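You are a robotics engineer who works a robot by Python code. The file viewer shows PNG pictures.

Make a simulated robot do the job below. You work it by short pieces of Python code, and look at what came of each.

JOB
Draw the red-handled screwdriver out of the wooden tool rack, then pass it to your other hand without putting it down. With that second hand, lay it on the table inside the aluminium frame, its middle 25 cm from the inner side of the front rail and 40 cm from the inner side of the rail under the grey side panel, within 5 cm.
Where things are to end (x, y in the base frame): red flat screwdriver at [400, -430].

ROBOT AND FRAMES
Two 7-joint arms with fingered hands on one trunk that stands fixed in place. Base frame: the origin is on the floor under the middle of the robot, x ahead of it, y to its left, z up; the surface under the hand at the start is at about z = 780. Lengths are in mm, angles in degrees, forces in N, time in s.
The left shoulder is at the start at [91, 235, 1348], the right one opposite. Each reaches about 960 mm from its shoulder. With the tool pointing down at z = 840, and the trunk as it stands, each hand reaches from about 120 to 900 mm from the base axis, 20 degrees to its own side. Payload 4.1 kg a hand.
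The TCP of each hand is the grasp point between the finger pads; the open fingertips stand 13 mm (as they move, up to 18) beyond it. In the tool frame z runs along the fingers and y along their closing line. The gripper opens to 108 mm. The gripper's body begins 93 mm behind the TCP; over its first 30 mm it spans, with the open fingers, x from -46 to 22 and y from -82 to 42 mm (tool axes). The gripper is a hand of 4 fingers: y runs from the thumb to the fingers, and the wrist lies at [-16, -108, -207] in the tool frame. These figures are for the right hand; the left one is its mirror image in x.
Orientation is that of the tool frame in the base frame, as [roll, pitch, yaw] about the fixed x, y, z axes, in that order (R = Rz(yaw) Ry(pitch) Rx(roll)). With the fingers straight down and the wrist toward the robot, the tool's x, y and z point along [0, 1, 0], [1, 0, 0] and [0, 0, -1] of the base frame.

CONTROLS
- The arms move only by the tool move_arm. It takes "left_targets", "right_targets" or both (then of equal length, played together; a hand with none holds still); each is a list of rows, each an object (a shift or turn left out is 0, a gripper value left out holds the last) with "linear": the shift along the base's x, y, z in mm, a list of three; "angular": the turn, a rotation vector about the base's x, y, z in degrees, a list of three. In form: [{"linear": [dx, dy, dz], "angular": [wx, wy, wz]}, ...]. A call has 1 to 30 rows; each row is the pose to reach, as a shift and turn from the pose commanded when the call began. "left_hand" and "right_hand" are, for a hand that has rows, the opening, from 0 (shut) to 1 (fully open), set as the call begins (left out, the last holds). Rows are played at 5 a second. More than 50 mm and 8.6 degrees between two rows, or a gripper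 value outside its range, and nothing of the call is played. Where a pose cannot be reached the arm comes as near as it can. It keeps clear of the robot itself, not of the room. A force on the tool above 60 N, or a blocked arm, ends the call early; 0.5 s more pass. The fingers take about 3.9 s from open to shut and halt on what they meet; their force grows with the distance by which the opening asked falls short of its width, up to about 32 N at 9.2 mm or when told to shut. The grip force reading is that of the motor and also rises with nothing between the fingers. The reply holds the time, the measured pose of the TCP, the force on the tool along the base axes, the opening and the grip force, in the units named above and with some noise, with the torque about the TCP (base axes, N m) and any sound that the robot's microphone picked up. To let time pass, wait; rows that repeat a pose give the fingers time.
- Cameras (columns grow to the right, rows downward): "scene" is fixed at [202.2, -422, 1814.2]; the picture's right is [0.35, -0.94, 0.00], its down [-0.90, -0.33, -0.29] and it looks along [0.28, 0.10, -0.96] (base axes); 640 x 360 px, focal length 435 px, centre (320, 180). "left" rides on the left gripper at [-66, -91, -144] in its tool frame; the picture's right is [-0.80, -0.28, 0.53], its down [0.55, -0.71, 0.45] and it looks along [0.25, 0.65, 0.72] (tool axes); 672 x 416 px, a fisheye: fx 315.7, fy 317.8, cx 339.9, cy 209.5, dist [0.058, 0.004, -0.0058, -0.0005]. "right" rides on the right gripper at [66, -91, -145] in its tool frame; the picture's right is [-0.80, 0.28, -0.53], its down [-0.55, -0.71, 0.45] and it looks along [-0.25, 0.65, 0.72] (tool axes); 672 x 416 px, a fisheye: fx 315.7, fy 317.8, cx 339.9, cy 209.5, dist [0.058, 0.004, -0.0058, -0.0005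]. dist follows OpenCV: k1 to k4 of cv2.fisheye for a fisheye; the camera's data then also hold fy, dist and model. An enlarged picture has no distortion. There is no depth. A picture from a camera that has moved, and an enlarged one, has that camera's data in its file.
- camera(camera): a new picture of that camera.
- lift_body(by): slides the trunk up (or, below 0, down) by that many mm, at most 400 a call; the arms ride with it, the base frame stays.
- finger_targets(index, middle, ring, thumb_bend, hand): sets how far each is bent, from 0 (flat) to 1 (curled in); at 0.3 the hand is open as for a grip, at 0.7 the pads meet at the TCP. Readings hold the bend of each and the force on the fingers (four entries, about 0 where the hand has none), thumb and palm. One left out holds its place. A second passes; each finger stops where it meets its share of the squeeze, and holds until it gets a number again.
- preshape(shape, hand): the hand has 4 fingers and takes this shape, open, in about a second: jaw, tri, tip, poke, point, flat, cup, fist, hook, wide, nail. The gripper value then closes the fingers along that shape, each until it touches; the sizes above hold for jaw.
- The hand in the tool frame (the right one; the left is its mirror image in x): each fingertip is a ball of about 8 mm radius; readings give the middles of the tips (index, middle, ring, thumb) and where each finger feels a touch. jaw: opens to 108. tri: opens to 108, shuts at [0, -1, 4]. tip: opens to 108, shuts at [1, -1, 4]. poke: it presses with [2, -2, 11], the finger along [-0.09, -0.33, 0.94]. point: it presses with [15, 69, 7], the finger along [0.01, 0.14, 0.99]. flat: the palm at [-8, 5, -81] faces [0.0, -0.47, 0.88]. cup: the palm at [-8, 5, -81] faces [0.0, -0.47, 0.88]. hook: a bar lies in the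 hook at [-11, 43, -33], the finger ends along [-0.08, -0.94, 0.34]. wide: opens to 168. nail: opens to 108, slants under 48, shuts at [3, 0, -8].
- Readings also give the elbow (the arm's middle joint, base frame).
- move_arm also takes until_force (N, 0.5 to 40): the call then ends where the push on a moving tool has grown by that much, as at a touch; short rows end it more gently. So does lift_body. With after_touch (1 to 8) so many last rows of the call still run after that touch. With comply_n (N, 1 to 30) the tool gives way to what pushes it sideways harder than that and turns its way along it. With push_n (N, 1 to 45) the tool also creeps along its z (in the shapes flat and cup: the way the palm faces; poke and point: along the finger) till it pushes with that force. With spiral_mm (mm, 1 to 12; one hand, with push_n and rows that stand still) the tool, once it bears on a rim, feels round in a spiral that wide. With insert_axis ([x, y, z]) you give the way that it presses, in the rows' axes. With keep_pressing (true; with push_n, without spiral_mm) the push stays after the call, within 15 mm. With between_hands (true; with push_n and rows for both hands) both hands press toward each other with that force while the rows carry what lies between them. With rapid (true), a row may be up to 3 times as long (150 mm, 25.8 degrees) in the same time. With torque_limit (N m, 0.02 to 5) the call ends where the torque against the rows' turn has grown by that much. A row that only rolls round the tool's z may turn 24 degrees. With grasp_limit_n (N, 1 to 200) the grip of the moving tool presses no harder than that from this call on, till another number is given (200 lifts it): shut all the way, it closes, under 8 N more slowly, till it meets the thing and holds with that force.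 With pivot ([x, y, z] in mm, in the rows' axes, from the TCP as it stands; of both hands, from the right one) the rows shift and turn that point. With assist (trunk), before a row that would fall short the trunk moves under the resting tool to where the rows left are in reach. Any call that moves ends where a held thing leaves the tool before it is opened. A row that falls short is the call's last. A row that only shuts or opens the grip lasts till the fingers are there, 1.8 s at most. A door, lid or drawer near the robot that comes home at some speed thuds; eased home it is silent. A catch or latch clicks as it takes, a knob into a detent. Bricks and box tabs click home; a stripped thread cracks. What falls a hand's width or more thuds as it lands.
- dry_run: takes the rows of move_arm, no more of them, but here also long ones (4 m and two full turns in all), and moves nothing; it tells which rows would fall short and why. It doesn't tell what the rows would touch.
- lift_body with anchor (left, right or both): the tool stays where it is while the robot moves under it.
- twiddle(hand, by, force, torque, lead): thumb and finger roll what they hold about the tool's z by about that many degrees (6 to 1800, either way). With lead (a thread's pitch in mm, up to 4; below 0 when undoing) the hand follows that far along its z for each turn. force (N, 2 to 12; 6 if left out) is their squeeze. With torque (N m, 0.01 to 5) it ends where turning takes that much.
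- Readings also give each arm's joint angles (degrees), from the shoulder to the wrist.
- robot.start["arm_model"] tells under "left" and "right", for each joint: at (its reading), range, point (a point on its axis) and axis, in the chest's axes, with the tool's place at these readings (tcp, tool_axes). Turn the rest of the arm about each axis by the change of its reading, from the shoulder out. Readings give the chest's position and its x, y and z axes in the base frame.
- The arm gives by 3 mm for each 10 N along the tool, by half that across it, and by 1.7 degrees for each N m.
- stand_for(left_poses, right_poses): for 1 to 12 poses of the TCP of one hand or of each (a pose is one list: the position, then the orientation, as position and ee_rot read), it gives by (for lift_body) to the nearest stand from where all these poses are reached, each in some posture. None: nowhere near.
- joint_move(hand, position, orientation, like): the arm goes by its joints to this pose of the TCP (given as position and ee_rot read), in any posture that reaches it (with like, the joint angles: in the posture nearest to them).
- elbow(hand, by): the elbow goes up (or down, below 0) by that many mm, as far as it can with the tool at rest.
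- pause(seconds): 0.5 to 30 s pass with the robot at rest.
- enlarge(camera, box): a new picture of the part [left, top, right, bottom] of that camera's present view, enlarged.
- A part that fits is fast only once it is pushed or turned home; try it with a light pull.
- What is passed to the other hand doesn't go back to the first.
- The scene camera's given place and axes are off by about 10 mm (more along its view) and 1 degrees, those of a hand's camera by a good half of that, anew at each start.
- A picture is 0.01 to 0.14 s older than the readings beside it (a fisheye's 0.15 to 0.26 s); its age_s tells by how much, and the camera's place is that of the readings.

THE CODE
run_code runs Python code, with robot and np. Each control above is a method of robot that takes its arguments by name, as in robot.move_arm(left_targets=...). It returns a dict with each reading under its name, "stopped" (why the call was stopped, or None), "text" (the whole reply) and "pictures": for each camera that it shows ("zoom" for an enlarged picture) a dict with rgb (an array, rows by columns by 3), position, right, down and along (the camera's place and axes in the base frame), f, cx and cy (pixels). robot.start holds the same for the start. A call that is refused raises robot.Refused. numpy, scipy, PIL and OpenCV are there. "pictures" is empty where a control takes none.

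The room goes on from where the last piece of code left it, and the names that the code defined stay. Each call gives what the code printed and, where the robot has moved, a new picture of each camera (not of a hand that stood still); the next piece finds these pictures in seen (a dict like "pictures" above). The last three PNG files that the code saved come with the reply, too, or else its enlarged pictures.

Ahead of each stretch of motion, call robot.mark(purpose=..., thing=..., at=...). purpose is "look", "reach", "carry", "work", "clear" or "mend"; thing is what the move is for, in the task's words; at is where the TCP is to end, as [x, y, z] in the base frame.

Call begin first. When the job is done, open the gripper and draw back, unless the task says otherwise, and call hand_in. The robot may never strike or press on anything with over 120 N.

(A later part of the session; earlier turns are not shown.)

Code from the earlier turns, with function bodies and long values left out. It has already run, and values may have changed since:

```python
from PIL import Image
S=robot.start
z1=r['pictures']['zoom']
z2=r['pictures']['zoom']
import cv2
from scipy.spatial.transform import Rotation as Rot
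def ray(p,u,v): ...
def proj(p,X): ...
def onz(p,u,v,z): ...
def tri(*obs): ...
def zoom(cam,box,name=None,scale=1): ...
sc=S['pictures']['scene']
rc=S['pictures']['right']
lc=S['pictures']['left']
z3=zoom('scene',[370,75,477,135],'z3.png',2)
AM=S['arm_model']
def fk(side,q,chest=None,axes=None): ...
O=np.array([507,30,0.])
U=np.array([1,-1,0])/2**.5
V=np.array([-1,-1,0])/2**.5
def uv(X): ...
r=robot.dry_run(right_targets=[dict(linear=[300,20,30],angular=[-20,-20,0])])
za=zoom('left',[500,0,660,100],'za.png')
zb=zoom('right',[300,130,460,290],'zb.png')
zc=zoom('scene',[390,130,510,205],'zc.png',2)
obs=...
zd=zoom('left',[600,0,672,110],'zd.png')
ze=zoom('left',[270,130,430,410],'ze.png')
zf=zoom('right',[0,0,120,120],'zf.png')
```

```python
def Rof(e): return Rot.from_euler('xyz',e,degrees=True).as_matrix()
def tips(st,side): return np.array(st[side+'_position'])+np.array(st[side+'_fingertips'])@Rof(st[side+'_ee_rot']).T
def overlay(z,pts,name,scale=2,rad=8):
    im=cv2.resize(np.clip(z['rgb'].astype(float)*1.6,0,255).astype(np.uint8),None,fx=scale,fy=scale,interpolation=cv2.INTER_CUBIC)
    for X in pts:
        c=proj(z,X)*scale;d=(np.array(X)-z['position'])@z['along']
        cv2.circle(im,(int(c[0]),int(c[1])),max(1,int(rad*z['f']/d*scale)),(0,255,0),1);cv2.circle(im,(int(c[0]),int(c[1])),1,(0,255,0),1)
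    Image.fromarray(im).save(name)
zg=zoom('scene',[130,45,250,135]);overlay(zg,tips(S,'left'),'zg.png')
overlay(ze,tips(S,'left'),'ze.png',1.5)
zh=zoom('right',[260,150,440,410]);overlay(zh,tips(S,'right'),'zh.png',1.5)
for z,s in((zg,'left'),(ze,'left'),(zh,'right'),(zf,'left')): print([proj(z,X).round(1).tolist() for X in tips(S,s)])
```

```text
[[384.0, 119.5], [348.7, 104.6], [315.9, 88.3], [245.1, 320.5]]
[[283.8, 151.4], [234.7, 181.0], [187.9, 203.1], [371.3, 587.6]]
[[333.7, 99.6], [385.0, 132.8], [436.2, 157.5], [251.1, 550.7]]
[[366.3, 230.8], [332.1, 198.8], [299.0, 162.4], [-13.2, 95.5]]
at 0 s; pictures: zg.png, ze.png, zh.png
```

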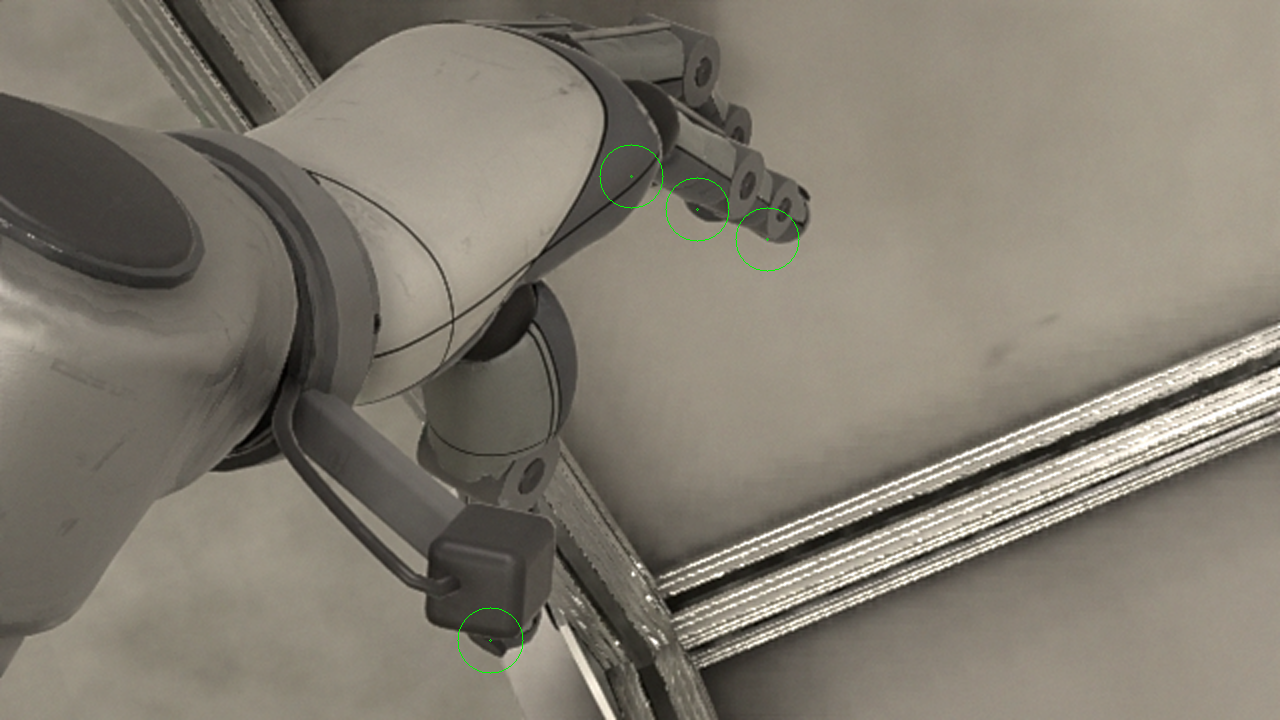

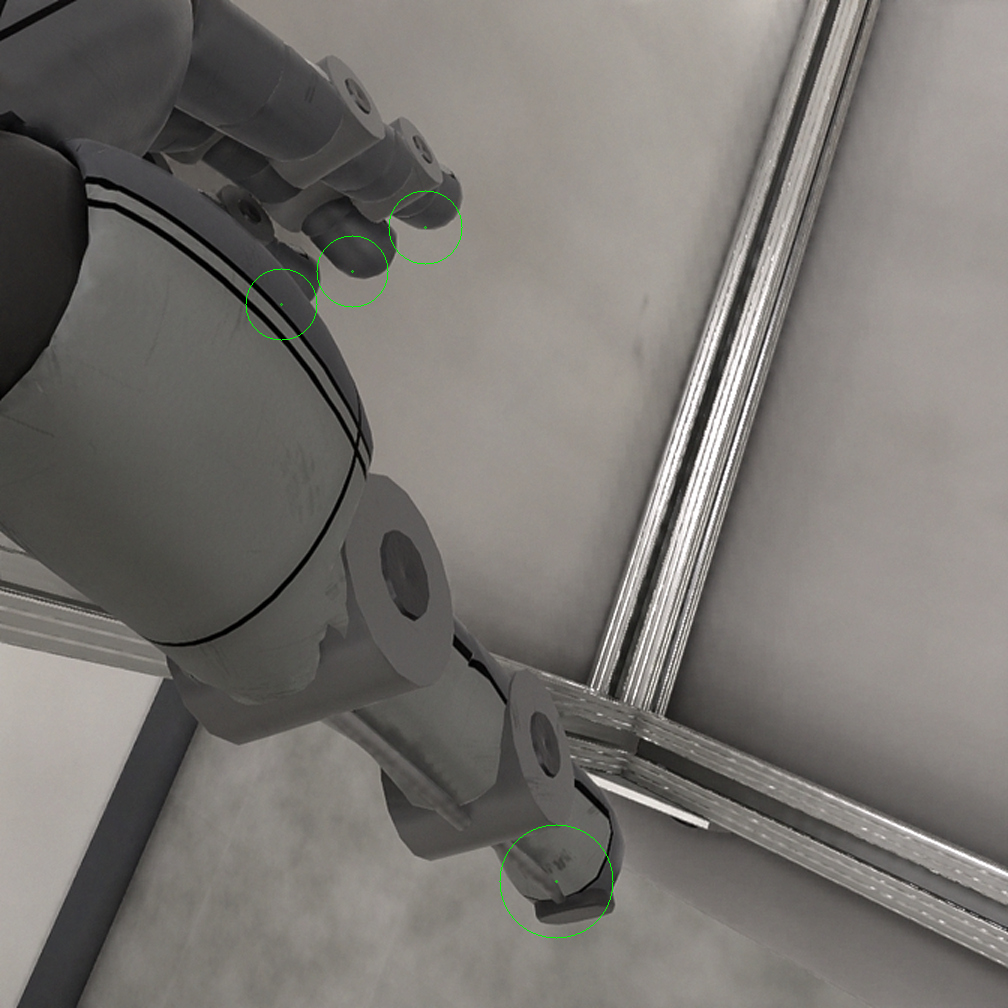

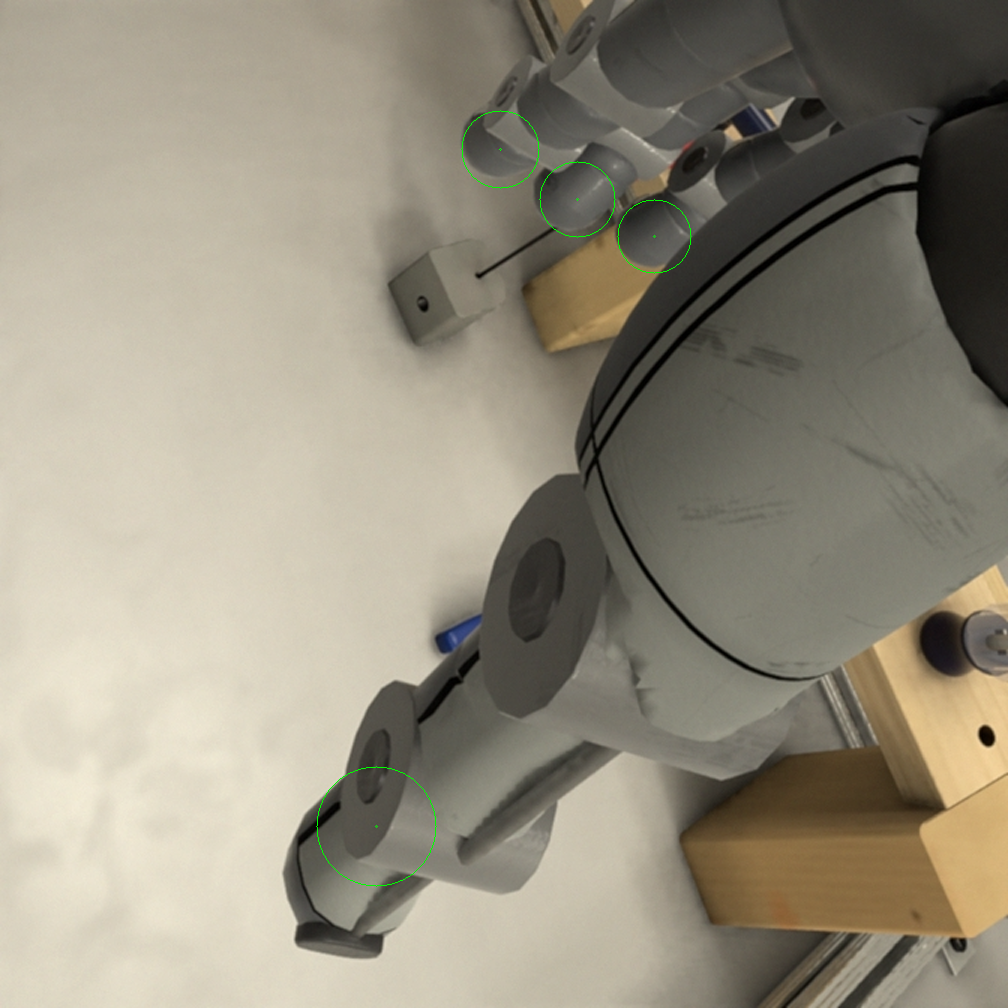

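```python
from scipy.optimize import least_squares
for z in (z1,z3,zc,zg,sc): z['cam']='scene'
for z in (z2,zb,zf,zh,rc): z['cam']='right'
for z in (za,zd,ze,lc): z['cam']='left'
CAL={c:np.zeros(6) for c in('scene','left','right')}
def cor(p,cal=None):
    c=(cal or CAL)[p['cam']];M=np.array([p['right'],p['down'],p['along']]).T
    q=dict(p);q['position']=p['position']+M@c[:3];M2=M@Rot.from_rotvec(np.radians(c[3:])).as_matrix()
    q['right'],q['down'],q['along']=M2.T;return q
def zoom(cam,box,name=None,scale=1):
    z=robot.enlarge(camera=cam,box=[int(b) for b in box])['pictures']['zoom'];z['cam']=cam
    if name:
        im=Image.fromarray(z['rgb'])
        if scale!=1: im=im.resize((int(im.width*scale),int(im.height*scale)),Image.LANCZOS)
        im.save(name)
    return z
obs['blockfoot1']=[(zc,222/2,555/2),(zb,79,418),(za,507,628)]
obs['blockfoot2']=[(zc,292/2,661/2),(zb,111,489),(za,586,620)]
obs['smudge']=[(zg,1000/2,352/2),(ze,428,231),(zf,461,503)]
obs['smudge2']=[(zg,1047/2,318/2),(ze,431,200),(zf,481,504)]
TL=tips(S,'left');TR=tips(S,'right')
known=[(ze,428/1.5,195/1.5,TL[0],1.2),(ze,361/1.5,243/1.5,TL[1],1.2),(ze,563/1.5,858/1.5,TL[3],1.8),
(zh,497/1.5,145/1.5,TR[0],1.2),(zh,571/1.5,196/1.5,TR[1],1.2),(zh,654/1.5,235/1.5,TR[2],1.2),(zh,345/1.5,875/1.5,TR[3],1.8),
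(zg,778/2,213/2,TL[0],2),(zf,338,178,TL[0],3)]
ontable=['foot1','foot2','blockfoot1','blockfoot2']
def BA():
    names=[k for k in obs if len(obs[k])>1]
    x0=np.concatenate([np.zeros(18),[780.]]+[tri(*obs[k])[0] for k in names])
    def res(x):
        cal={c:x[6*i:6*i+6] for i,c in enumerate(('scene','left','right'))}
        r=list(cal['scene']/[7,7,12,.7,.7,.7])+list(cal['left']/[4,4,6,.45,.45,.45])+list(cal['right']/[4,4,6,.45,.45,.45])+[(x[18]-780)/4]
        for i,k in enumerate(names):
            X=x[19+3*i:22+3*i]
            for p,u,v in obs[k]:
                o,d=ray(cor(p,cal),u,v);r+=list(np.cross(X-o,d)/(2 if k.startswith(('smudge','dome','ball','blue')) else 1))
            if k in ontable: r.append((X[2]-x[18])/1.5)
        for p,u,v,X,s in known:
            o,d=ray(cor(p,cal),u,v);r+=list(np.cross(X-o,d)/s)
        return np.array(r)
    s=least_squares(res,x0,loss='soft_l1')
    for i,c in enumerate(('scene','left','right')): CAL[c]=s.x[6*i:6*i+6];print(c,np.round(CAL[c],2).tolist())
    print('table',s.x[18],'cost',s.cost)
    P={}
    for k in names:
        X,e=tri(*[(cor(p),u,v) for p,u,v in obs[k]]);P[k]=X;print(k,X,uv(X),e)
    print([round(float(np.linalg.norm(np.cross(X-ray(cor(p),u,v)[0],ray(cor(p),u,v)[1]))),1) for p,u,v,X,s in known])
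    return P
P=BA()
a=P['dome']-P['ball'];print(np.linalg.norm(a));a/=np.linalg.norm(a);print(np.round(a,3).tolist(),np.degrees(np.arccos(a[2])))
for n,(u,v) in dict(frontleft=(595,385),backleft=(1200,135),backright=(1630,865),front2=(872,1075),right2=(1290,1045)).items():
    print(n,onz(cor(sc),u/3,v/3,780),uv(onz(cor(sc),u/3,v/3,780)))
for z in(900,930,960,990): print(z,onz(cor(zc),520/2,380/2,z),onz(cor(zc),358/2,366/2,z),onz(cor(zc),682/2,393/2,z))
for u,v in((0,830),(50,1080)):
    o,d=ray(cor(sc),u/3,v/3);t=(0-uv(o)[0])/(d@U);print('top front rail',uv(o+t*d))
```

```text
scene [-0.79, -0.45, -7.67, -0.52, 0.03, -0.23]
left [-1.03, 5.58, 1.47, -0.11, -0.06, -0.03]
right [1.34, -0.4, 13.35, -0.32, 0.2, -0.45]
table 781.2113669358195 cost 9.179005364289267
ball [ 693.3 -497.   925.1] [504.4 241.  925.1] [0.5, 0.7, 0.5]
dome [ 662.8 -467.6  999.2] [462.  241.7 999.2] [0.6, 1.1, 1.0]
hole0 [ 719.4 -476.   921.5] [507.9 207.6 921.5] [0.0, 0.1, 0.1]
hole2 [ 666.8 -527.8  921.8] [507.4 281.4 921.8] [0.3, 0.3, 0.4]
hole3 [ 647.1 -545.6  921.6] [506.1 307.9 921.6] [0.1, 0.1]
hole4 [ 630.5 -560.9  921.7] [505.1 330.5 921.7] [0.2, 0.2]
blockhole [ 552.2 -549.4  820.8] [441.6 377.8 820.8] [0.1, 0.3, 0.3]
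blockside [ 535.1 -535.7  801.6] [419.9 380.2 801.6] [0.3, 0.4, 0.2]
foot1 [ 753.7 -385.8  782. ] [468.4 119.6 782. ] [0.3, 0.3, 0.4]
foot2 [ 729.5 -410.9  781. ] [469.1 154.4 781. ] [0.2, 0.3, 0.1]
boardcorner [ 736.1 -421.5  912.7] [481.3 157.3 912.7] [0.6, 0.4, 0.9]
blockfoot1 [ 547.9 -522.5  782.3] [419.6 361.7 782.3] [0.1, 0.3, 0.3]
blockfoot2 [ 527.6 -548.   779.4] [423.3 394.1 779.4] [0.5, 0.6, 1.1]
blue1 [ 614.9 -544.   951.6] [482.2 329.6 951.6] [0.9, 0.9]
smudge [614.9 -43.9 858.7] [128.6 -24.  858.7] [0.4, 0.2, 0.3]
smudge2 [628.6 -54.7 863.3] [145.9 -26.1 863.3] [0.4, 0.8, 1.1]
[1.0, 0.8, 1.7, 1.0, 0.6, 0.3, 0.9, 0.4, 3.1]
85.44931132081378
[-0.357, 0.345, 0.868] 29.76387949232215
frontleft [511.8  30.  780. ] [  3.4  -3.4 780. ]
backleft [ 933.2 -384.   780. ] [594.1  -8.6 780. ]
backright [ 428.6 -893.6  780. ] [597.6 708.5 780. ]
front2 [  80.9 -398.8  780. ] [  1.9 604.4 780. ]
right2 [ 210.1 -683.5  780. ] [294.5 714.5 780. ]
900 [ 573.3 -563.2  900. ] [ 563.3 -527.   900. ] [ 583.4 -599.3  900. ]
930 [ 561.1 -558.6  930. ] [ 551.5 -523.6  930. ] [ 571.  -593.5  930. ]
960 [ 549. -554.  960.] [ 539.7 -520.1  960. ] [ 558.5 -587.7  960. ]
990 [ 536.8 -549.4  990. ] [ 527.8 -516.7  990. ] [ 546. -582.  990.]
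top front rail [  -0.   477.  1657.2]
top front rail [   0.   508.2 1658.9]
at 0 s; pictures: none, as the robot has not moved
```

```python
from scipy.spatial.transform import Slerp
def unit(v): v=np.array(v,float);return v/np.linalg.norm(v)
def Rzy(z,y):
    z=unit(z);y=unit(np.array(y,float)-z*(np.array(y,float)@z));return np.array([np.cross(y,z),y,z]).T
def eul(R): return Rot.from_matrix(R).as_euler('xyz',degrees=True)
def ik(side,q,p,R,chest=None,it=12):
    q=np.array(q,float);lim=np.array(AM[side]['range'])
    for _ in range(it):
        pp,RR,pts,axs=fk(side,q,chest)
        e=np.concatenate([(p-pp)/1000,0.3*Rot.from_matrix(R@RR.T).as_rotvec()])
        if np.linalg.norm(e)<2e-4: break
        J=np.vstack([np.cross(axs,(pp-pts)/1000).T,0.3*axs.T])
        free=np.ones(7)
        for _2 in range(3):
            Jf=J*free;dq=np.degrees(Jf.T@np.linalg.solve(Jf@Jf.T+1e-4*np.eye(6),e))
            bad=((q+dq<lim[:,0]+1)&(dq<0))|((q+dq>lim[:,1]-1)&(dq>0))
            if not bad.any(): break
            free[bad]=0
        q=np.clip(q+dq*min(1,8/max(abs(dq).max(),1e-9)),lim[:,0],lim[:,1])
    return q,np.linalg.norm(e)*1000
def ease(n,a=0.3):
    t=np.linspace(0,1,2001);v=np.minimum(1,np.minimum(t,1-t)/a);v=np.sin(v*np.pi/2);s=np.cumsum(v);s/=s[-1]
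    return np.interp(np.arange(1,n+1)/n,t,s)
def bez(Ps,t):
    Ps=[np.array(p,float) for p in Ps]
    while len(Ps)>1: Ps=[(1-t)*Ps[i]+t*Ps[i+1] for i in range(len(Ps)-1)]
    return Ps[0]
def path(Ps,R0,R1,n,r0=0,r1=1):
    sl=Slerp([0,1],Rot.from_matrix([R0,R1]));T=np.linspace(0,1,200);C=np.array([bez(Ps,t) for t in T])
    L=np.concatenate([[0],np.cumsum(np.linalg.norm(np.diff(C,axis=0),axis=1))])+T*1e-6
    return [(bez(Ps,np.interp(s*L[-1],L,T)),sl(np.clip((s-r0)/(r1-r0),0,1)).as_matrix()) for s in ease(n)]
def rows(pa,p0,R0): return [dict(linear=[float(x) for x in p-p0],angular=[float(x) for x in Rot.from_matrix(R@R0.T).as_rotvec(degrees=True)]) for p,R in pa]
POST={'left':(O-15*U-20*V)[:2],'right':(O-15*U+730*V)[:2]}
def segd(p,a,b):
    t=np.clip((p-a)@(b-a)/max((b-a)@(b-a),1e-9),0,1);return np.linalg.norm(a+t*(b-a)-p)
def postd(side,pts): return min(segd(POST[side],pts[i][:2],pts[j][:2]) for i,j in((1,3),(3,4),(4,5),(5,6)))
def sim(side,q,pa,chest=None,show=3):
    out=[]
    for i,(p,R) in enumerate(pa):
        q,e=ik(side,q,p,R,chest);pts=fk(side,q,chest)[2];out.append((q,e,postd(side,pts),pts[3]))
        if show and (i%show==0 or i==len(pa)-1): print(i,p,q,'err %.1f'%e,'elbow',pts[3],'post %.0f'%postd(side,pts))
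    return out
A=unit([-0.3536,0.3536,0.866])
pR0=np.array(S['right_position']);RR0=Rof(S['right_ee_rot']);pL0=np.array(S['left_position']);RL0=Rof(S['left_ee_rot'])
G=P['dome']-10*A
for yaw in (30,0,-30):
    print('yaw',yaw)
    Rg=Rot.from_rotvec(np.radians(30)*unit([-1,-1,0])).as_matrix()@Rot.from_euler('z',yaw,degrees=True).as_matrix()@RR0
    pa=path([pR0,G+120*A,G+55*A],RR0,Rg,14)
    o=sim('right',S['right_joint angles'],pa+[(G,Rg),(G+130*A,Rg)])
for phi in(-30,-45,-60,-75,-90):
    Rf=Rzy([0,0,-1],[np.cos(np.radians(phi)),np.sin(np.radians(phi)),0]);pf=np.array([400,-430,794])-45*Rf[:,0]
    print(phi,pf,robot.stand_for(left_poses=[list(map(float,pf))+list(map(float,eul(Rf)))])['text'])
    print(robot.dry_run(left_targets=rows(path([pL0,pf],RL0,Rf,20),pL0,RL0))['text'])
```

```text
yaw 30
0 [ 333.3 -457.3 1060.2] [  6.  128.9 -67.9 136.7 -43.3 -19.4 146.9] err 0.0 elbow [  72.2 -555.9 1551.9] post 92
3 [ 402.  -450.9 1067.2] [-10.7 125.7 -43.1 134.8 -24.5 -23.1 127. ] err 0.0 elbow [ 107.4 -565.  1533.9] post 115
6 [ 492.4 -444.3 1072.6] [-43.6 126.3  -2.3 125.7 -13.2 -25.  113. ] err 0.0 elbow [ 163.2 -563.9 1511.4] post 146
9 [ 583.  -441.6 1068.9] [-63.3 135.2  18.7 110.3 -20.5 -21.8 117.4] err 0.0 elbow [ 232.4 -537.5 1499. ] post 184
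12 [ 644.4 -449.8 1042.8] [-64.1 142.   17.2  98.6 -44.  -17.9 139.5] err 35.0 elbow [ 267.1 -509.9 1505.4] post 204
15 [ 620.3 -425.1 1103.2] [-54.5 145.8   9.7 105.5 -36.2 -20.8 135.7] err 0.0 elbow [ 268.2 -485.5 1540.3] post 211
yaw 0
0 [ 333.3 -457.3 1060.2] [  5.8 128.9 -67.8 136.8 -42.9 -19.8 146.9] err 0.0 elbow [  72.5 -555.8 1551.9] post 92
3 [ 402.  -450.9 1067.2] [-10.6 124.7 -43.8 137.3 -20.4 -29.4 127.8] err 0.0 elbow [ 105.8 -568.3 1528.6] post 114
6 [ 492.4 -444.3 1072.6] [-50.6 124.6   4.7 130.2  -6.6 -39.3 117.9] err 0.1 elbow [ 163.4 -570.9 1496.6] post 144
9 [ 583.  -441.6 1068.9] [-61.7 142.2  12.4 117.3 -10.8 -42.9 134.8] err 0.1 elbow [ 263.6 -508.8 1512. ] post 203
12 [ 644.4 -449.8 1042.8] [-61.7 142.2  13.4 111.  -13.5 -39.  135.2] err 56.5 elbow [ 263.9 -508.4 1512.2] post 203
15 [ 620.3 -425.1 1103.2] [-62.4 144.   18.6 117.1  -4.1 -49.1 127. ] err 0.0 elbow [ 275.  -498.6 1513.4] post 209
yaw -30
0 [ 333.3 -457.3 1060.2] [  5.6 128.9 -67.8 137.  -42.6 -20.3 146.9] err 0.0 elbow [  72.7 -555.8 1552. ] post 92
3 [ 402.  -450.9 1067.2] [-10.4 123.4 -44.2 139.7 -16.2 -35.3 128.8] err 0.0 elbow [ 103.9 -572.8 1521.4] post 112
6 [ 492.4 -444.3 1072.6] [ -0.4  90.1 -29.9 139.4  11.  -65.4  88.2] err 0.0 elbow [  96.4 -622.6 1318.6] post 106
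9 [ 583.  -441.6 1068.9] [ 17.7  72.3 -39.6 127.4   3.7 -79.2  83.1] err 0.0 elbow [ 171.5 -592.5 1216.9] post 154
12 [ 644.4 -449.8 1042.8] [ 23.8  62.2 -44.5 113.2  -6.4 -80.3  84.9] err 0.0 elbow [ 215.1 -557.5 1169. ] post 184
15 [ 620.3 -425.1 1103.2] [ 26.2  64.  -42.1 123.6  -2.6 -90.8  82. ] err 0.0 elbow [ 223.2 -562.2 1185.7] post 187
-30 [ 377.5 -469.   794. ] by: None
left hand would fall short: row 13, 14, 15, 16, 17, 18, 19, 20 (row 13: the arm would meet the robot's body; short by 8.0 mm and 0.0 degrees; no clear posture reaches the last pose from here; with assist the robot looks for a place from which the rows are in reach)
left fingertips at the last pose, as now bent (base frame): [[425.0, -505.0, 791.0], [434.0, -489.0, 791.0], [444.0, -474.0, 795.0], [327.0, -430.0, 793.0]]
-45 [ 368.2 -461.8  794. ] by: None
left hand would fall short: row 14, 15, 16, 17, 18, 19, 20 (row 14: the arm would meet the robot's body; short by 16.0 mm and 1.0 degrees; no clear posture reaches the last pose from here; with assist the robot looks for a place from which the rows are in reach)
left fingertips at the last pose, as now bent (base frame): [[404.0, -509.0, 791.0], [418.0, -496.0, 791.0], [431.0, -484.0, 795.0], [329.0, -412.0, 793.0]]
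-60 [ 361.  -452.5  794. ] by: None
left hand would fall short: row 15, 16, 17, 18, 19, 20 (row 15: the arm would meet the robot's body; short by 19.0 mm and 2.0 degrees; no clear posture reaches the last pose from here; with assist the robot looks for a place from which the rows are in reach)
left fingertips at the last pose, as now bent (base frame): [[383.0, -508.0, 791.0], [399.0, -498.0, 791.0], [415.0, -490.0, 795.0], [336.0, -394.0, 793.0]]
-75 [ 356.5 -441.6  794. ] by: None
left hand would fall short: row 16, 17, 18, 19, 20 (row 16: the arm would meet the robot's body; short by 23.0 mm and 4.0 degrees; no clear posture reaches the last pose from here; with assist the robot looks for a place from which the rows are in reach)
left fingertips at the last pose, as now bent (base frame): [[363.0, -501.0, 791.0], [381.0, -496.0, 791.0], [399.0, -492.0, 795.0], [347.0, -379.0, 793.0]]
-90 [ 355. -430.  794.] by: None
left hand would fall short: row 16, 17, 18, 19, 20 (row 16: the arm would meet the robot's body; short by 4.0 mm and 1.0 degrees; no clear posture reaches the last pose from here; with assist the robot looks for a place from which the rows are in reach)
left fingertips at the last pose, as now bent (base frame): [[345.0, -489.0, 791.0], [364.0, -489.0, 791.0], [382.0, -490.0, 795.0], [361.0, -367.0, 793.0]]
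at 0 s; pictures: scene
```

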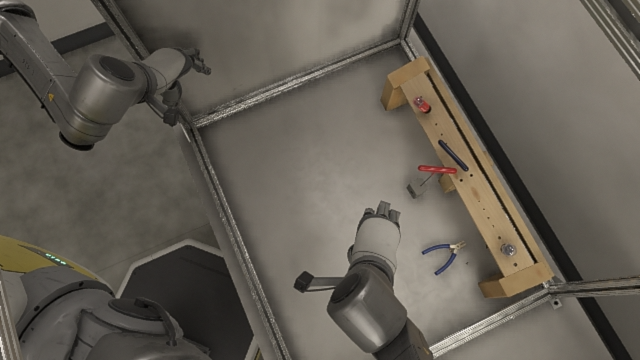

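```python
def pose6(p,R): return list(map(float,p))+list(map(float,eul(R)))
My=np.diag([1,-1,1.]);Mx=np.diag([-1,1,1.])
def mirror(p,R): return My@p+np.array([0,-3,0]),My@R@Mx
for phi in(-30,-45,-60,-75,-90):
    Rf=Rzy([0,0,-1],[np.cos(np.radians(phi)),np.sin(np.radians(phi)),0]);pf=np.array([400,-430,794])-45*Rf[:,0]
    print(phi,pf,robot.stand_for(right_poses=[pose6(*mirror(pf,Rf))])['text'])
for yaw in (30,0,-30,-60):
    Rg=Rot.from_rotvec(np.radians(30)*unit([-1,-1,0])).as_matrix()@Rot.from_euler('z',yaw,degrees=True).as_matrix()@RR0
    print(yaw,'left',robot.stand_for(left_poses=[pose6(G,Rg),pose6(G+130*A,Rg)])['text'])
    pa=path([pR0,G+120*A,G+55*A],RR0,Rg,14)+[(G,Rg),(G+130*A,Rg)]
    print(robot.dry_run(right_targets=rows(pa,pR0,RR0))['text'])
```

```text
-30 [ 377.5 -469.   794. ] by: None
-45 [ 368.2 -461.8  794. ] by: None
-60 [ 361.  -452.5  794. ] by: None
-75 [ 356.5 -441.6  794. ] by: None
-90 [ 355. -430.  794.] by: None
30 left by: None
every row is in reach
right fingertips at the last pose, as now bent (base frame): [[667.0, -387.0, 1104.0], [676.0, -401.0, 1114.0], [681.0, -414.0, 1126.0], [570.0, -462.0, 1098.0]]
0 left by: None
every row is in reach
right fingertips at the last pose, as now bent (base frame): [[677.0, -413.0, 1119.0], [676.0, -431.0, 1126.0], [674.0, -446.0, 1136.0], [561.0, -436.0, 1083.0]]
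-30 left by: None
every row is in reach
right fingertips at the last pose, as now bent (base frame): [[671.0, -443.0, 1129.0], [662.0, -460.0, 1132.0], [651.0, -473.0, 1138.0], [568.0, -406.0, 1074.0]]
-60 left by: None
every row is in reach
right fingertips at the last pose, as now bent (base frame): [[652.0, -468.0, 1131.0], [636.0, -479.0, 1129.0], [620.0, -487.0, 1131.0], [588.0, -381.0, 1072.0]]
at 0 s; pictures: scene
```

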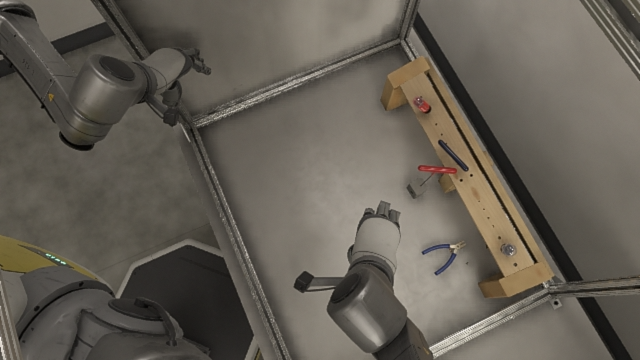

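```python
def ikfull(side,p,R,dz=0,q0=None,n=6,margin=2):
    lim=np.array(AM[side]['range']);chest=np.array(S['chest position'])+[0,0,dz];best=[]
    rng=np.random.default_rng(0)
    for k in range(n):
        x0=np.clip(q0,lim[:,0]+margin+.1,lim[:,1]-margin-.1) if (k==0 and q0 is not None) else rng.uniform(lim[:,0]+margin+1,lim[:,1]-margin-1)
        def f(q):
            pp,RR,pts,_=fk(side,q,chest);return np.concatenate([pp-p,300*Rot.from_matrix(R@RR.T).as_rotvec()])
        s=least_squares(f,x0,bounds=(lim[:,0]+margin,lim[:,1]-margin),max_nfev=60);best.append((np.linalg.norm(s.fun),s.x))
    best.sort(key=lambda b:b[0]);return best[0]
def Rphi(phi): return Rzy([0,0,-1],[np.cos(np.radians(phi)),np.sin(np.radians(phi)),0])
for dz in (0,-100,-200,-300):
  for phi in(-45,-70,-90):
    Rf=Rphi(phi);pf=np.array([400,-430,794])-45*Rf[:,0]
    e,q=ikfull('left',pf,Rf,dz,q0=np.array([50,-15,-80,50,0,-30,100]),n=2);print(dz,phi,round(e,1),q,fk('left',q,np.array(S['chest position'])+[0,0,dz])[2][3])
for x in (360,420,480):
  for y in(-250,-300,-350,-400,-450):
    Rf=Rphi(-75);pf=np.array([x,y,794.])
    print(x,y,'L',robot.stand_for(left_poses=[pose6(pf,Rf)])['text'],'| R mirrored',robot.stand_for(right_poses=[pose6(*mirror(pf,Rf))])['text'],'| both',robot.stand_for(left_poses=[pose6(pf,Rf)],right_poses=[pose6([450,-650,1250],RR0)])['text'])
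```

```text
0 -45 71.9 [  55.2  -21.  -102.9   60.3   15.5  -48.3   81.4] [ 315.3   36.1 1106.3]
0 -70 42.5 [  56.7  -21.  -102.1   58.7   26.9  -36.2   53. ] [ 320.    34.  1112.8]
0 -90 29.2 [ 59.4 -21.  -99.6  57.8  49.  -30.6  18.6] [ 328.3   29.9 1125.2]
-100 -45 47.9 [  74.1  -21.  -100.7   70.2   30.4  -55.    86.4] [ 360.2    9.2 1092.6]
-100 -70 15.7 [ 74.4 -21.  -99.7  67.8  39.2 -42.4  58.7] [ 360.7    8.5 1094.5]
-100 -90 0.0 [ 77.3 -21.  -98.3  65.2  59.9 -34.   26.4] [ 364.8    3.9 1109.2]
-200 -45 22.9 [ 97.6 -21.  -98.   75.5  48.6 -55.1  92.4] [ 371.2  -27.7 1111.3]
-200 -70 0.0 [ 93.9 -18.9 -96.2  75.5  52.3 -43.8  64.5] [ 382.1  -12.4 1097.2]
-200 -90 0.0 [ 119.1  -20.7 -124.    70.2   25.     4.3  109.7] [ 347.6  -51.6 1206.9]
-300 -45 0.0 [109.7 -20.1 -88.3  75.3  60.7 -60.   86.8] [ 358.8  -44.1 1078.4]
-300 -70 0.0 [103.5 -13.9 -86.5  82.1  61.1 -49.4  61.7] [ 393.7   -5.7 1064. ]
-300 -90 0.0 [107.2 -10.  -89.2  83.4  77.7 -35.7  35.6] [ 402.2    8.1 1093. ]
360 -250 L by: 0.0 | R mirrored by: 0.0 | both by: 0.0
360 -300 L by: -100.0 | R mirrored by: -100.0 | both by: -100.0
360 -350 L by: -200.0 | R mirrored by: -100.0 | both by: -100.0
360 -400 L by: -300.0 | R mirrored by: None | both by: -200.0
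360 -450 L by: None | R mirrored by: None | both by: None
420 -250 L by: -100.0 | R mirrored by: 0.0 | both by: -100.0
420 -300 L by: -100.0 | R mirrored by: -600.0 | both by: -100.0
420 -350 L by: -300.0 | R mirrored by: 0.0 | both by: -200.0
420 -400 L by: -300.0 | R mirrored by: None | both by: -200.0
420 -450 L by: None | R mirrored by: None | both by: None
480 -250 L by: -100.0 | R mirrored by: -600.0 | both by: -100.0
480 -300 L by: -200.0 | R mirrored by: -500.0 | both by: -200.0
480 -350 L by: -300.0 | R mirrored by: -600.0 | both by: -200.0
480 -400 L by: -300.0 | R mirrored by: None | both by: -200.0
480 -450 L by: None | R mirrored by: None | both by: None
at 0 s; pictures: scene
```

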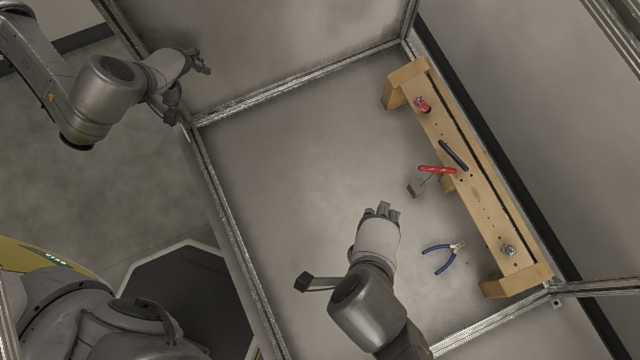

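```python
def Rfin(phi,tilt):
    R=Rphi(phi);y=R[:,1];t=np.radians(tilt)
    return Rzy(np.cos(t)*np.array([0,0,-1.])+np.sin(t)*y,y)
Rg=Rzy(-A,Rot.from_rotvec(np.radians(30)*unit([-1,-1,0])).as_matrix()@[1,0,0])
def short(t): return ' / '.join(l for l in t.split('\n') if 'fingertips' not in l)
park=(np.array([480,-620,1230.]),RR0)
def leftR(d,w):
    d=unit(d);w=unit(np.array(w,float)-d*(np.array(w,float)@d))
    z=Rot.from_rotvec(d*np.radians(27.5)).apply(-w)
    return np.array([d,np.cross(z,d),z]).T
RLh=leftR([0,0,-1],[-.35,.94,0]);print(np.round(RLh,2).tolist(),RLh@[16,-108,-207])
for phi in(-85,-100,-115):
  for tilt in (0,6,12):
    out=[]
    for dz in(150,200,250,300):
        Rf=Rfin(phi,tilt);pf=np.array([400,-430,798+dz])-45*Rf[:,0]
        L=[(pL0,RL0),(pL0,RL0),(np.array([450,-350,1150.]),RLh),(pf,Rf)]
        Rr=[(G,Rg),park,park,park]
        t=short(robot.dry_run(left_targets=rows(L,pL0,RL0),right_targets=rows(Rr,pR0,RR0))['text'])
        print(phi,tilt,dz,t[:150])
```

```text
[[0.0, 0.99, -0.12], [0.0, -0.12, -0.99], [-1.0, 0.0, 0.0]] [-81.7 218.7 -16. ]
-85 0 150 left hand would fall short: row 4 (row 4: the arm would meet the robot's body; short by 46.0 mm and 22.0 degrees; no clear posture reaches the last po
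-85 0 200 left hand would fall short: row 4 (row 4: the arm would meet the robot's body; short by 39.0 mm and 23.0 degrees; no clear posture reaches the last po
-85 0 250 left hand would fall short: row 4 (row 4: the arm would meet the robot's body; short by 34.0 mm and 25.0 degrees; no clear posture reaches the last po
-85 0 300 left hand would fall short: row 4 (row 4: the arm would meet the robot's body; short by 7.0 mm and 5.0 degrees; no clear posture reaches the last pose
-85 6 150 left hand would fall short: row 4 (row 4: the arm would meet the robot's body; short by 34.0 mm and 16.0 degrees; the last pose is in reach with the t
-85 6 200 every row is in reach
-85 6 250 every row is in reach
-85 6 300 left hand would fall short: row 4 (row 4: the arm would meet the robot's body; short by 23.0 mm and 19.0 degrees; another posture of the arm reaches t
-85 12 150 every row is in reach
-85 12 200 every row is in reach
-85 12 250 left hand would fall short: row 4 (row 4: the arm would meet the robot's body; short by 15.0 mm and 10.0 degrees; another posture of the arm reaches t
-85 12 300 left hand would fall short: row 4 (row 4: the arm would meet the robot's body; short by 14.0 mm and 11.0 degrees; another posture of the arm reaches t
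-100 0 150 left hand would fall short: row 4 (row 4: the arm would meet the robot's body; short by 49.0 mm and 26.0 degrees; no clear posture reaches the last po
-100 0 200 left hand would fall short: row 4 (row 4: the arm would meet the robot's body; short by 40.0 mm and 26.0 degrees; no clear posture reaches the last po
-100 0 250 left hand would fall short: row 4 (row 4: the arm would meet the robot's body; short by 34.0 mm and 27.0 degrees; no clear posture reaches the last po
-100 0 300 left hand would fall short: row 4 (row 4: the arm would meet the robot's body; short by 28.0 mm and 28.0 degrees; no clear posture reaches the last po
-100 6 150 every row is in reach
-100 6 200 every row is in reach
-100 6 250 every row is in reach
-100 6 300 every row is in reach
-100 12 150 left hand would fall short: row 4 (row 4: the arm would meet the robot's body; short by 13.0 mm and 6.0 degrees; another posture of the arm reaches th
-100 12 200 left hand would fall short: row 4 (row 4: the arm would meet the robot's body; short by 10.0 mm and 6.0 degrees; another posture of the arm reaches th
-100 12 250 left hand would fall short: row 4 (row 4: the arm would meet the robot's body; short by 10.0 mm and 7.0 degrees; another posture of the arm reaches th
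-100 12 300 every row is in reach
-115 0 150 left hand would fall short: row 4 (row 4: the arm would meet the robot's body; short by 40.0 mm and 24.0 degrees; no clear posture reaches the last po
-115 0 200 left hand would fall short: row 4 (row 4: the arm would meet the robot's body; short by 22.0 mm and 16.0 degrees; no clear posture reaches the last po
-115 0 250 left hand would fall short: row 4 (row 4: the arm would meet the robot's body; short by 18.0 mm and 16.0 degrees; no clear posture reaches the last po
-115 0 300 left hand would fall short: row 4 (row 4: the arm would meet the robot's body; short by 18.0 mm and 21.0 degrees; no clear posture reaches the last po
-115 6 150 left hand would fall short: row 4 (row 4: the arm would meet the robot's body; short by 14.0 mm and 8.0 degrees; the last pose is in reach with the tr
-115 6 200 left hand would fall short: row 4 (row 4: the arm would meet the robot's body; short by 17.0 mm and 12.0 degrees; another posture of the arm reaches t
-115 6 250 left hand would fall short: row 4 (row 4: the arm would meet the robot's body; short by 13.0 mm and 12.0 degrees; another posture of the arm reaches t
-115 6 300 left hand would fall short: row 4 (row 4: the arm would meet the robot's body; short by 7.0 mm and 8.0 degrees; another posture of the arm reaches the
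-115 12 150 every row is in reach
-115 12 200 every row is in reach
-115 12 250 every row is in reach
-115 12 300 every row is in reach
at 0 s; pictures: scene
```

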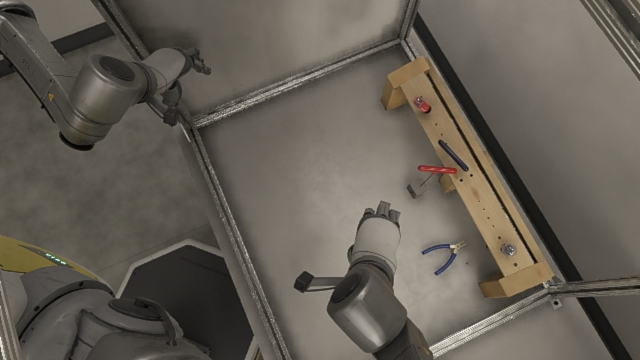

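```python
def rep(r,sides=('left','right')):
    print('stopped',r['stopped'],'t',r.get('time'),'chest',r.get('chest position'))
    for s in sides:
        print(s,{k[len(s)+1:]:v for k,v in r.items() if k.startswith(s+'_')})
    ex=[k for k in r if not k.startswith(('left_','right_')) and k not in('stopped','text','time','pictures','chest position','chest axes','trunk travel left (down, up)')]
    for k in ex: print(k,r[k])
pre=G+45*A
pa=path([pR0,G+150*A,pre],RR0,Rg,15)
print(min(np.linalg.norm(p+R@t-P['dome']) for p,R in pa for t in([9,40,10],[-10,40,10],[-28,62,0],[0,-40,10])))
robot.mark(purpose='reach',thing='red-handled screwdriver',at=[float(x) for x in G])
r=robot.preshape(shape='tri',hand='right')
r=robot.move_arm(right_targets=rows(pa,pR0,RR0),right_hand=0.55)
cR=(pre.copy(),Rg.copy());cL=(pL0.copy(),RL0.copy())
rep(r);st1=r
```

```text
47.169905660282964
stopped None t 5.3 chest [4.1, -2.9, 1332.7]
left {'position': [484.9, -47.2, 1063.1], 'ee_rot': [-180.0, 0.0, 90.1], 'wrist_force': [0.6, -0.2, 0.2], 'torque': [-0.02, 0.0, 0.0], 'finger_gap': 107.7, 'grip_force': 0.0, 'shape': 'jaw', 'bend': [0.3, 0.3, 0.3, 0.3], 'finger forces': [0.0, 0.0, 0.0, 0.1, 0.0, 0.0], 'fingertips': [[-9.1, 60.0, 3.9], [10.3, 61.2, 3.1], [27.7, 62.5, 0.1], [6.7, -61.1, 2.3]], 'joint angles': [71.5, 27.0, -82.3, 131.8, 36.9, -106.7, 113.1], 'elbow': [454.1, 303.9, 1243.3]}
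right {'position': [646.3, -453.1, 1030.3], 'ee_rot': [157.8, 20.7, 85.9], 'wrist_force': [-0.2, 0.6, -1.0], 'torque': [0.0, 0.0, 0.02], 'finger_gap': 59.2, 'grip_force': 0.0, 'shape': 'tri', 'bend': [0.48, 0.48, 0.95, 0.48], 'finger forces': [0.1, 0.0, 0.1, 0.0, 0.0, 0.0], 'fingertips': [[9.3, 37.8, 4.0], [-9.8, 36.7, 4.1], [-27.7, -6.7, -58.5], [-3.8, -38.0, 2.6]], 'joint angles': [19.3, 68.9, -41.0, 113.6, 0.6, -57.1, 60.6], 'elbow': [180.5, -581.7, 1195.7]}
right joints allow a turn about the tool's z of [210.0, -270.0]
at 5 s; pictures: scene, right
```

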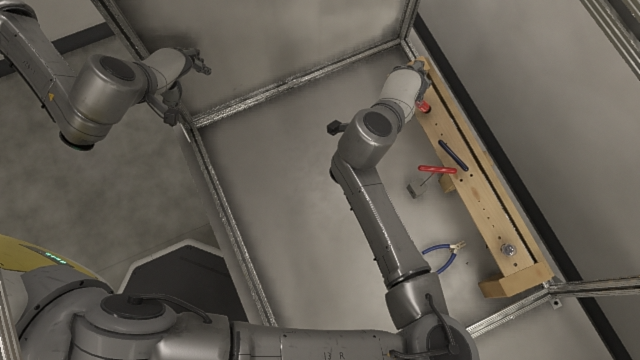

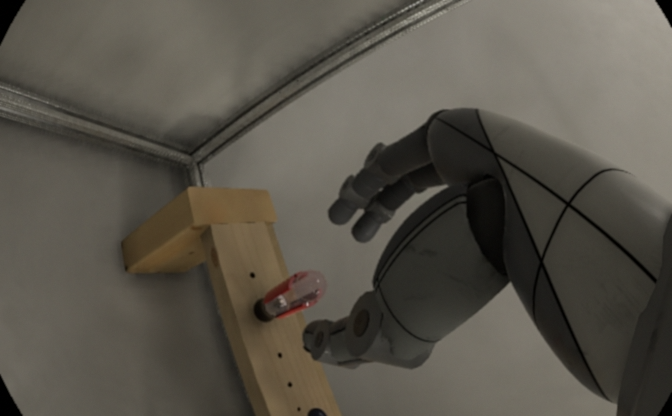

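```python
zi=zoom('right',[210,180,410,380])
T1=tips(st1,'right')
overlay(cor(zi),list(T1[[0,1,3]])+[P['dome'],P['ball'],P['hole0'],P['hole2']],'zi.png',1.5)
zj=zoom('scene',[360,55,467,115])
overlay(cor(zj),list(T1[[0,1,3]])+[P['dome'],P['ball']],'zj.png',2)
print([ (proj(cor(zi),X)*1.5).round(1).tolist() for X in list(T1[[0,1,3]])+[P['dome'],P['ball'],P['hole0'],P['hole2']]],zi['f'])
```

```text
[[664.4, 182.2], [771.2, 263.9], [559.4, 786.3], [522.9, 506.3], [301.9, 620.7], [249.8, 451.8], [363.5, 849.1]] 937.7
at 5 s; pictures: zi.png, zj.png
```

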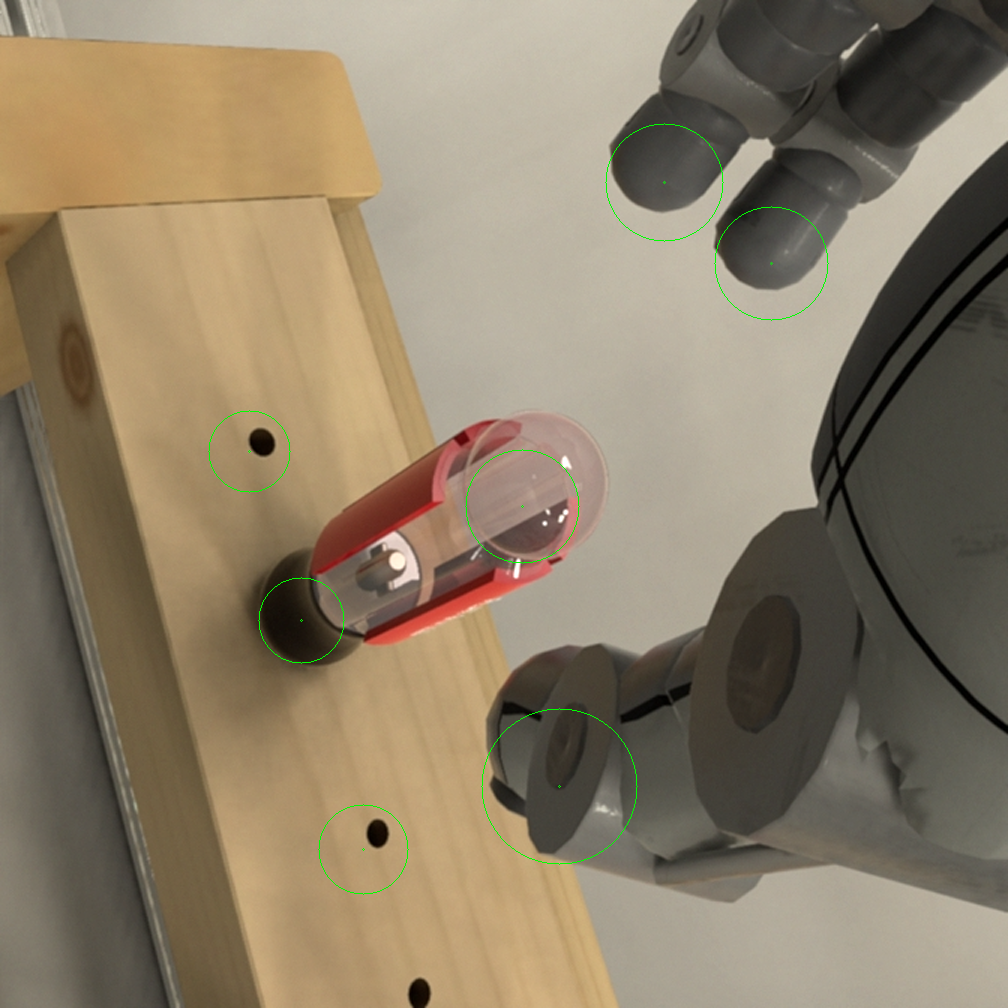

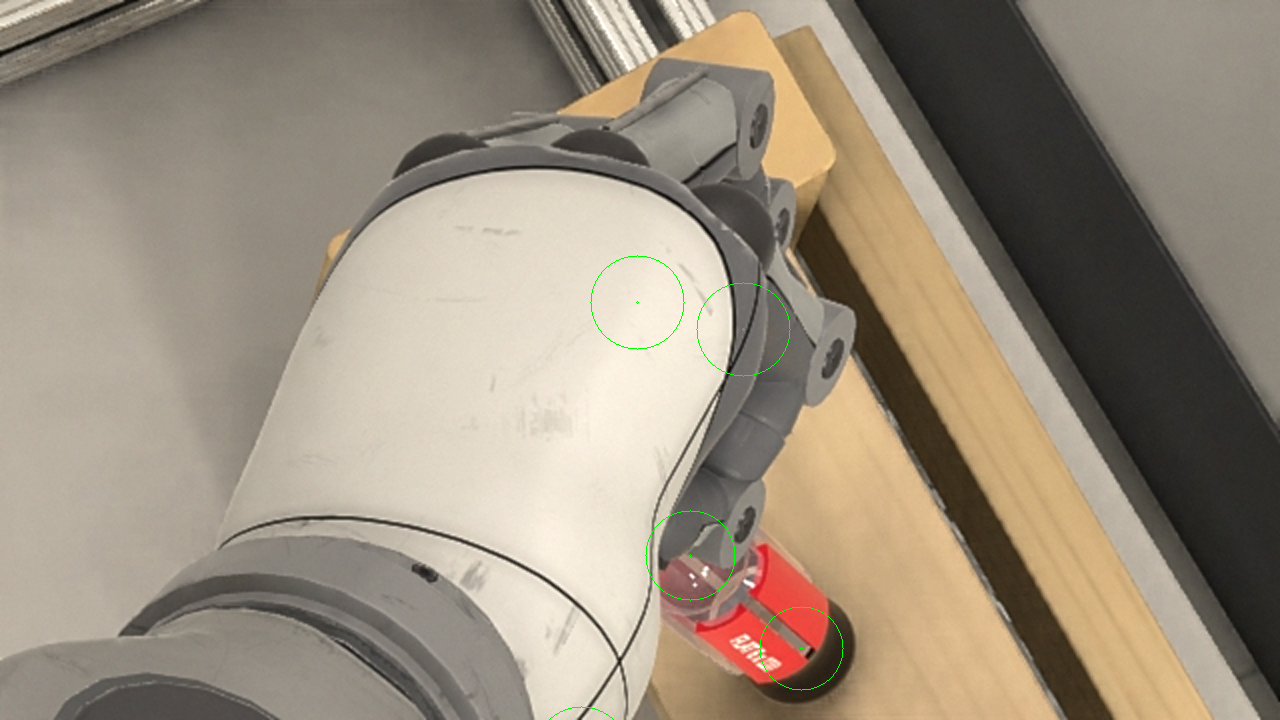

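```python
def camtool(z,st,side):
    R=Rof(st[side+'_ee_rot']);return R.T@(z['position']-np.array(st[side+'_position'])),np.round(R.T@z['along'],4).tolist(),np.round(R.T@z['right'],4).tolist()
print(camtool(zh,S,'right'),camtool(zi,st1,'right'))
obs['dome'].append((zi,536/1.5,483/1.5));obs['ball'].append((zi,311/1.5,607/1.5))
obs['hole0'].append((zi,262/1.5,442/1.5));obs['hole2'].append((zi,377.5/1.5,833/1.5));obs['hole3'].append((zi,419.5/1.5,993/1.5))
obs['boardcorner'].append((zi,62/1.5,211/1.5))
known0=list(known)
known=[]
P0=BA()
known=[(k[0],k[1],k[2],k[3],k[4]*1.5) for k in known0]+[(zi,665/1.5,156/1.5,T1[0],1.8),(zi,770/1.5,236/1.5,T1[1],1.8),(zi,562/1.5,722/1.5,T1[3],3)]
P=BA()
for PP in (P0,P):
    print([Rof(st1['right_ee_rot']).T@(PP[k]-st1['right_position']) for k in('dome','ball')],np.round(unit(PP['dome']-PP['ball']),3).tolist())
overlay(cor(zi),list(T1[[0,1,3]])+[P['dome'],P['ball'],P['hole0'],P['hole2']],'zi.png',1.5)
```

```text
(array([  64.3,  -94.5, -145. ]), [-0.2464, 0.6501, 0.7189], [-0.7984, 0.2842, -0.5307]) (array([  64.9,  -90.4, -144.1]), [-0.2472, 0.6489, 0.7196], [-0.7975, 0.2854, -0.5315])
scene [-0.92, 0.84, -16.35, -0.36, 0.03, -0.07]
left [-3.91, 3.89, -1.88, -0.1, -0.27, 0.15]
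right [1.7, 1.18, 11.02, -0.13, 0.32, -0.2]
table 780.887425403452 cost 7.454771849424657
ball [ 695.9 -498.8  925.7] [507.5 240.3 925.7] [0.4, 0.8, 0.2, 0.5]
dome [ 665.1 -469.1 1000.7] [ 464.7  241.1 1000.7] [0.6, 0.8, 0.9, 0.6]
hole0 [ 722.2 -477.7  922.4] [511.1 206.8 922.4] [0.2, 0.1, 0.2, 0.2]
hole2 [ 669.1 -529.9  922.5] [510.5 281.2 922.5] [0.3, 0.4, 0.4, 0.1]
hole3 [ 649.2 -547.6  922.5] [509.  307.9 922.5] [0.2, 0.1, 0.2]
hole4 [ 632.3 -563.   922.4] [507.9 330.7 922.4] [0.2, 0.2]
blockhole [ 553.6 -551.1  820.3] [443.8 377.9 820.3] [0.1, 0.4, 0.4]
blockside [ 536.4 -537.2  801.1] [421.8 380.3 801.1] [0.3, 0.5, 0.2]
foot1 [ 757.5 -386.5  782. ] [471.6 117.4 782. ] [0.3, 0.2, 0.3]
foot2 [ 733.  -411.7  780.9] [472.2 152.5 780.9] [0.2, 0.4, 0.2]
boardcorner [ 739.3 -422.7  913.9] [484.3 155.8 913.9] [0.5, 0.3, 1.0, 0.3]
blockfoot1 [ 549.4 -523.8  781.7] [421.5 361.6 781.7] [0.1, 0.4, 0.3]
blockfoot2 [ 528.9 -549.4  778.7] [425.2 394.2 778.7] [0.5, 0.5, 1.0]
blue1 [ 616.5 -546.   952.7] [484.7 329.9 952.7] [0.9, 0.9]
smudge [618.4 -41.1 859.2] [129.1 -28.4 859.2] [0.4, 0.2, 0.2]
smudge2 [632.1 -52.1 864. ] [146.6 -30.4 864. ] [0.4, 0.8, 1.0]
[]
scene [-1.55, 0.71, -12.79, -0.46, 0.14, -0.29]
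left [-1.16, 5.7, -0.09, -0.04, -0.14, -0.13]
right [-0.02, 1.6, 11.01, -0.18, 0.56, -0.44]
table 780.9068276603122 cost 12.686315902830586
ball [ 694.9 -498.9  925.6] [506.8 241.1 925.6] [0.5, 0.9, 0.4, 0.5]
dome [ 664.2 -469.  1000.2] [ 464.   241.7 1000.2] [0.8, 1.1, 1.2, 0.7]
hole0 [ 720.9 -477.8  922.3] [510.3 207.8 922.3] [0.1, 0.1, 0.0, 0.1]
hole2 [ 668.3 -530.   922.4] [510.  281.9 922.4] [0.3, 0.3, 0.3, 0.2]
hole3 [ 648.5 -547.8  922.4] [508.6 308.5 922.4] [0.2, 0.2, 0.3]
hole4 [ 631.7 -563.3  922.3] [507.7 331.3 922.3] [0.2, 0.2]
blockhole [ 553.2 -552.   820.3] [444.2 378.8 820.3] [0.1, 0.5, 0.5]
blockside [ 536.  -538.2  801. ] [422.3 381.3 801. ] [0.3, 0.6, 0.3]
foot1 [ 755.7 -387.4  782.1] [471.  119.3 782.1] [0.3, 0.1, 0.4]
foot2 [ 731.5 -412.6  781. ] [471.7 154.3 781. ] [0.3, 0.4, 0.2]
boardcorner [ 737.8 -422.9  913.7] [483.5 157.1 913.7] [0.4, 0.3, 1.2, 0.5]
blockfoot1 [ 549.  -524.9  781.7] [422.1 362.7 781.7] [0.1, 0.5, 0.5]
blockfoot2 [ 528.6 -550.6  778.7] [425.8 395.3 778.7] [0.6, 0.4, 0.9]
blue1 [ 615.9 -546.2  952.3] [484.5 330.4 952.3] [0.8, 0.8]
smudge [615.9 -43.5 857.9] [129.  -25.  857.9] [0.4, 0.3, 0.5]
smudge2 [629.7 -54.4 862.7] [146.4 -27.  862.7] [0.5, 0.9, 1.3]
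[1.6, 0.4, 2.3, 2.1, 1.6, 1.5, 2.0, 0.7, 2.4, 2.0, 2.2, 3.8]
[array([-3.2,  6. , 37.9]), array([ -2.3,   6.3, 124.3])] [-0.357, 0.343, 0.869]
[array([-3. ,  4.9, 38. ]), array([ -2.5,   5.2, 124.1])] [-0.357, 0.347, 0.867]
at 5 s; pictures: zi.png
```

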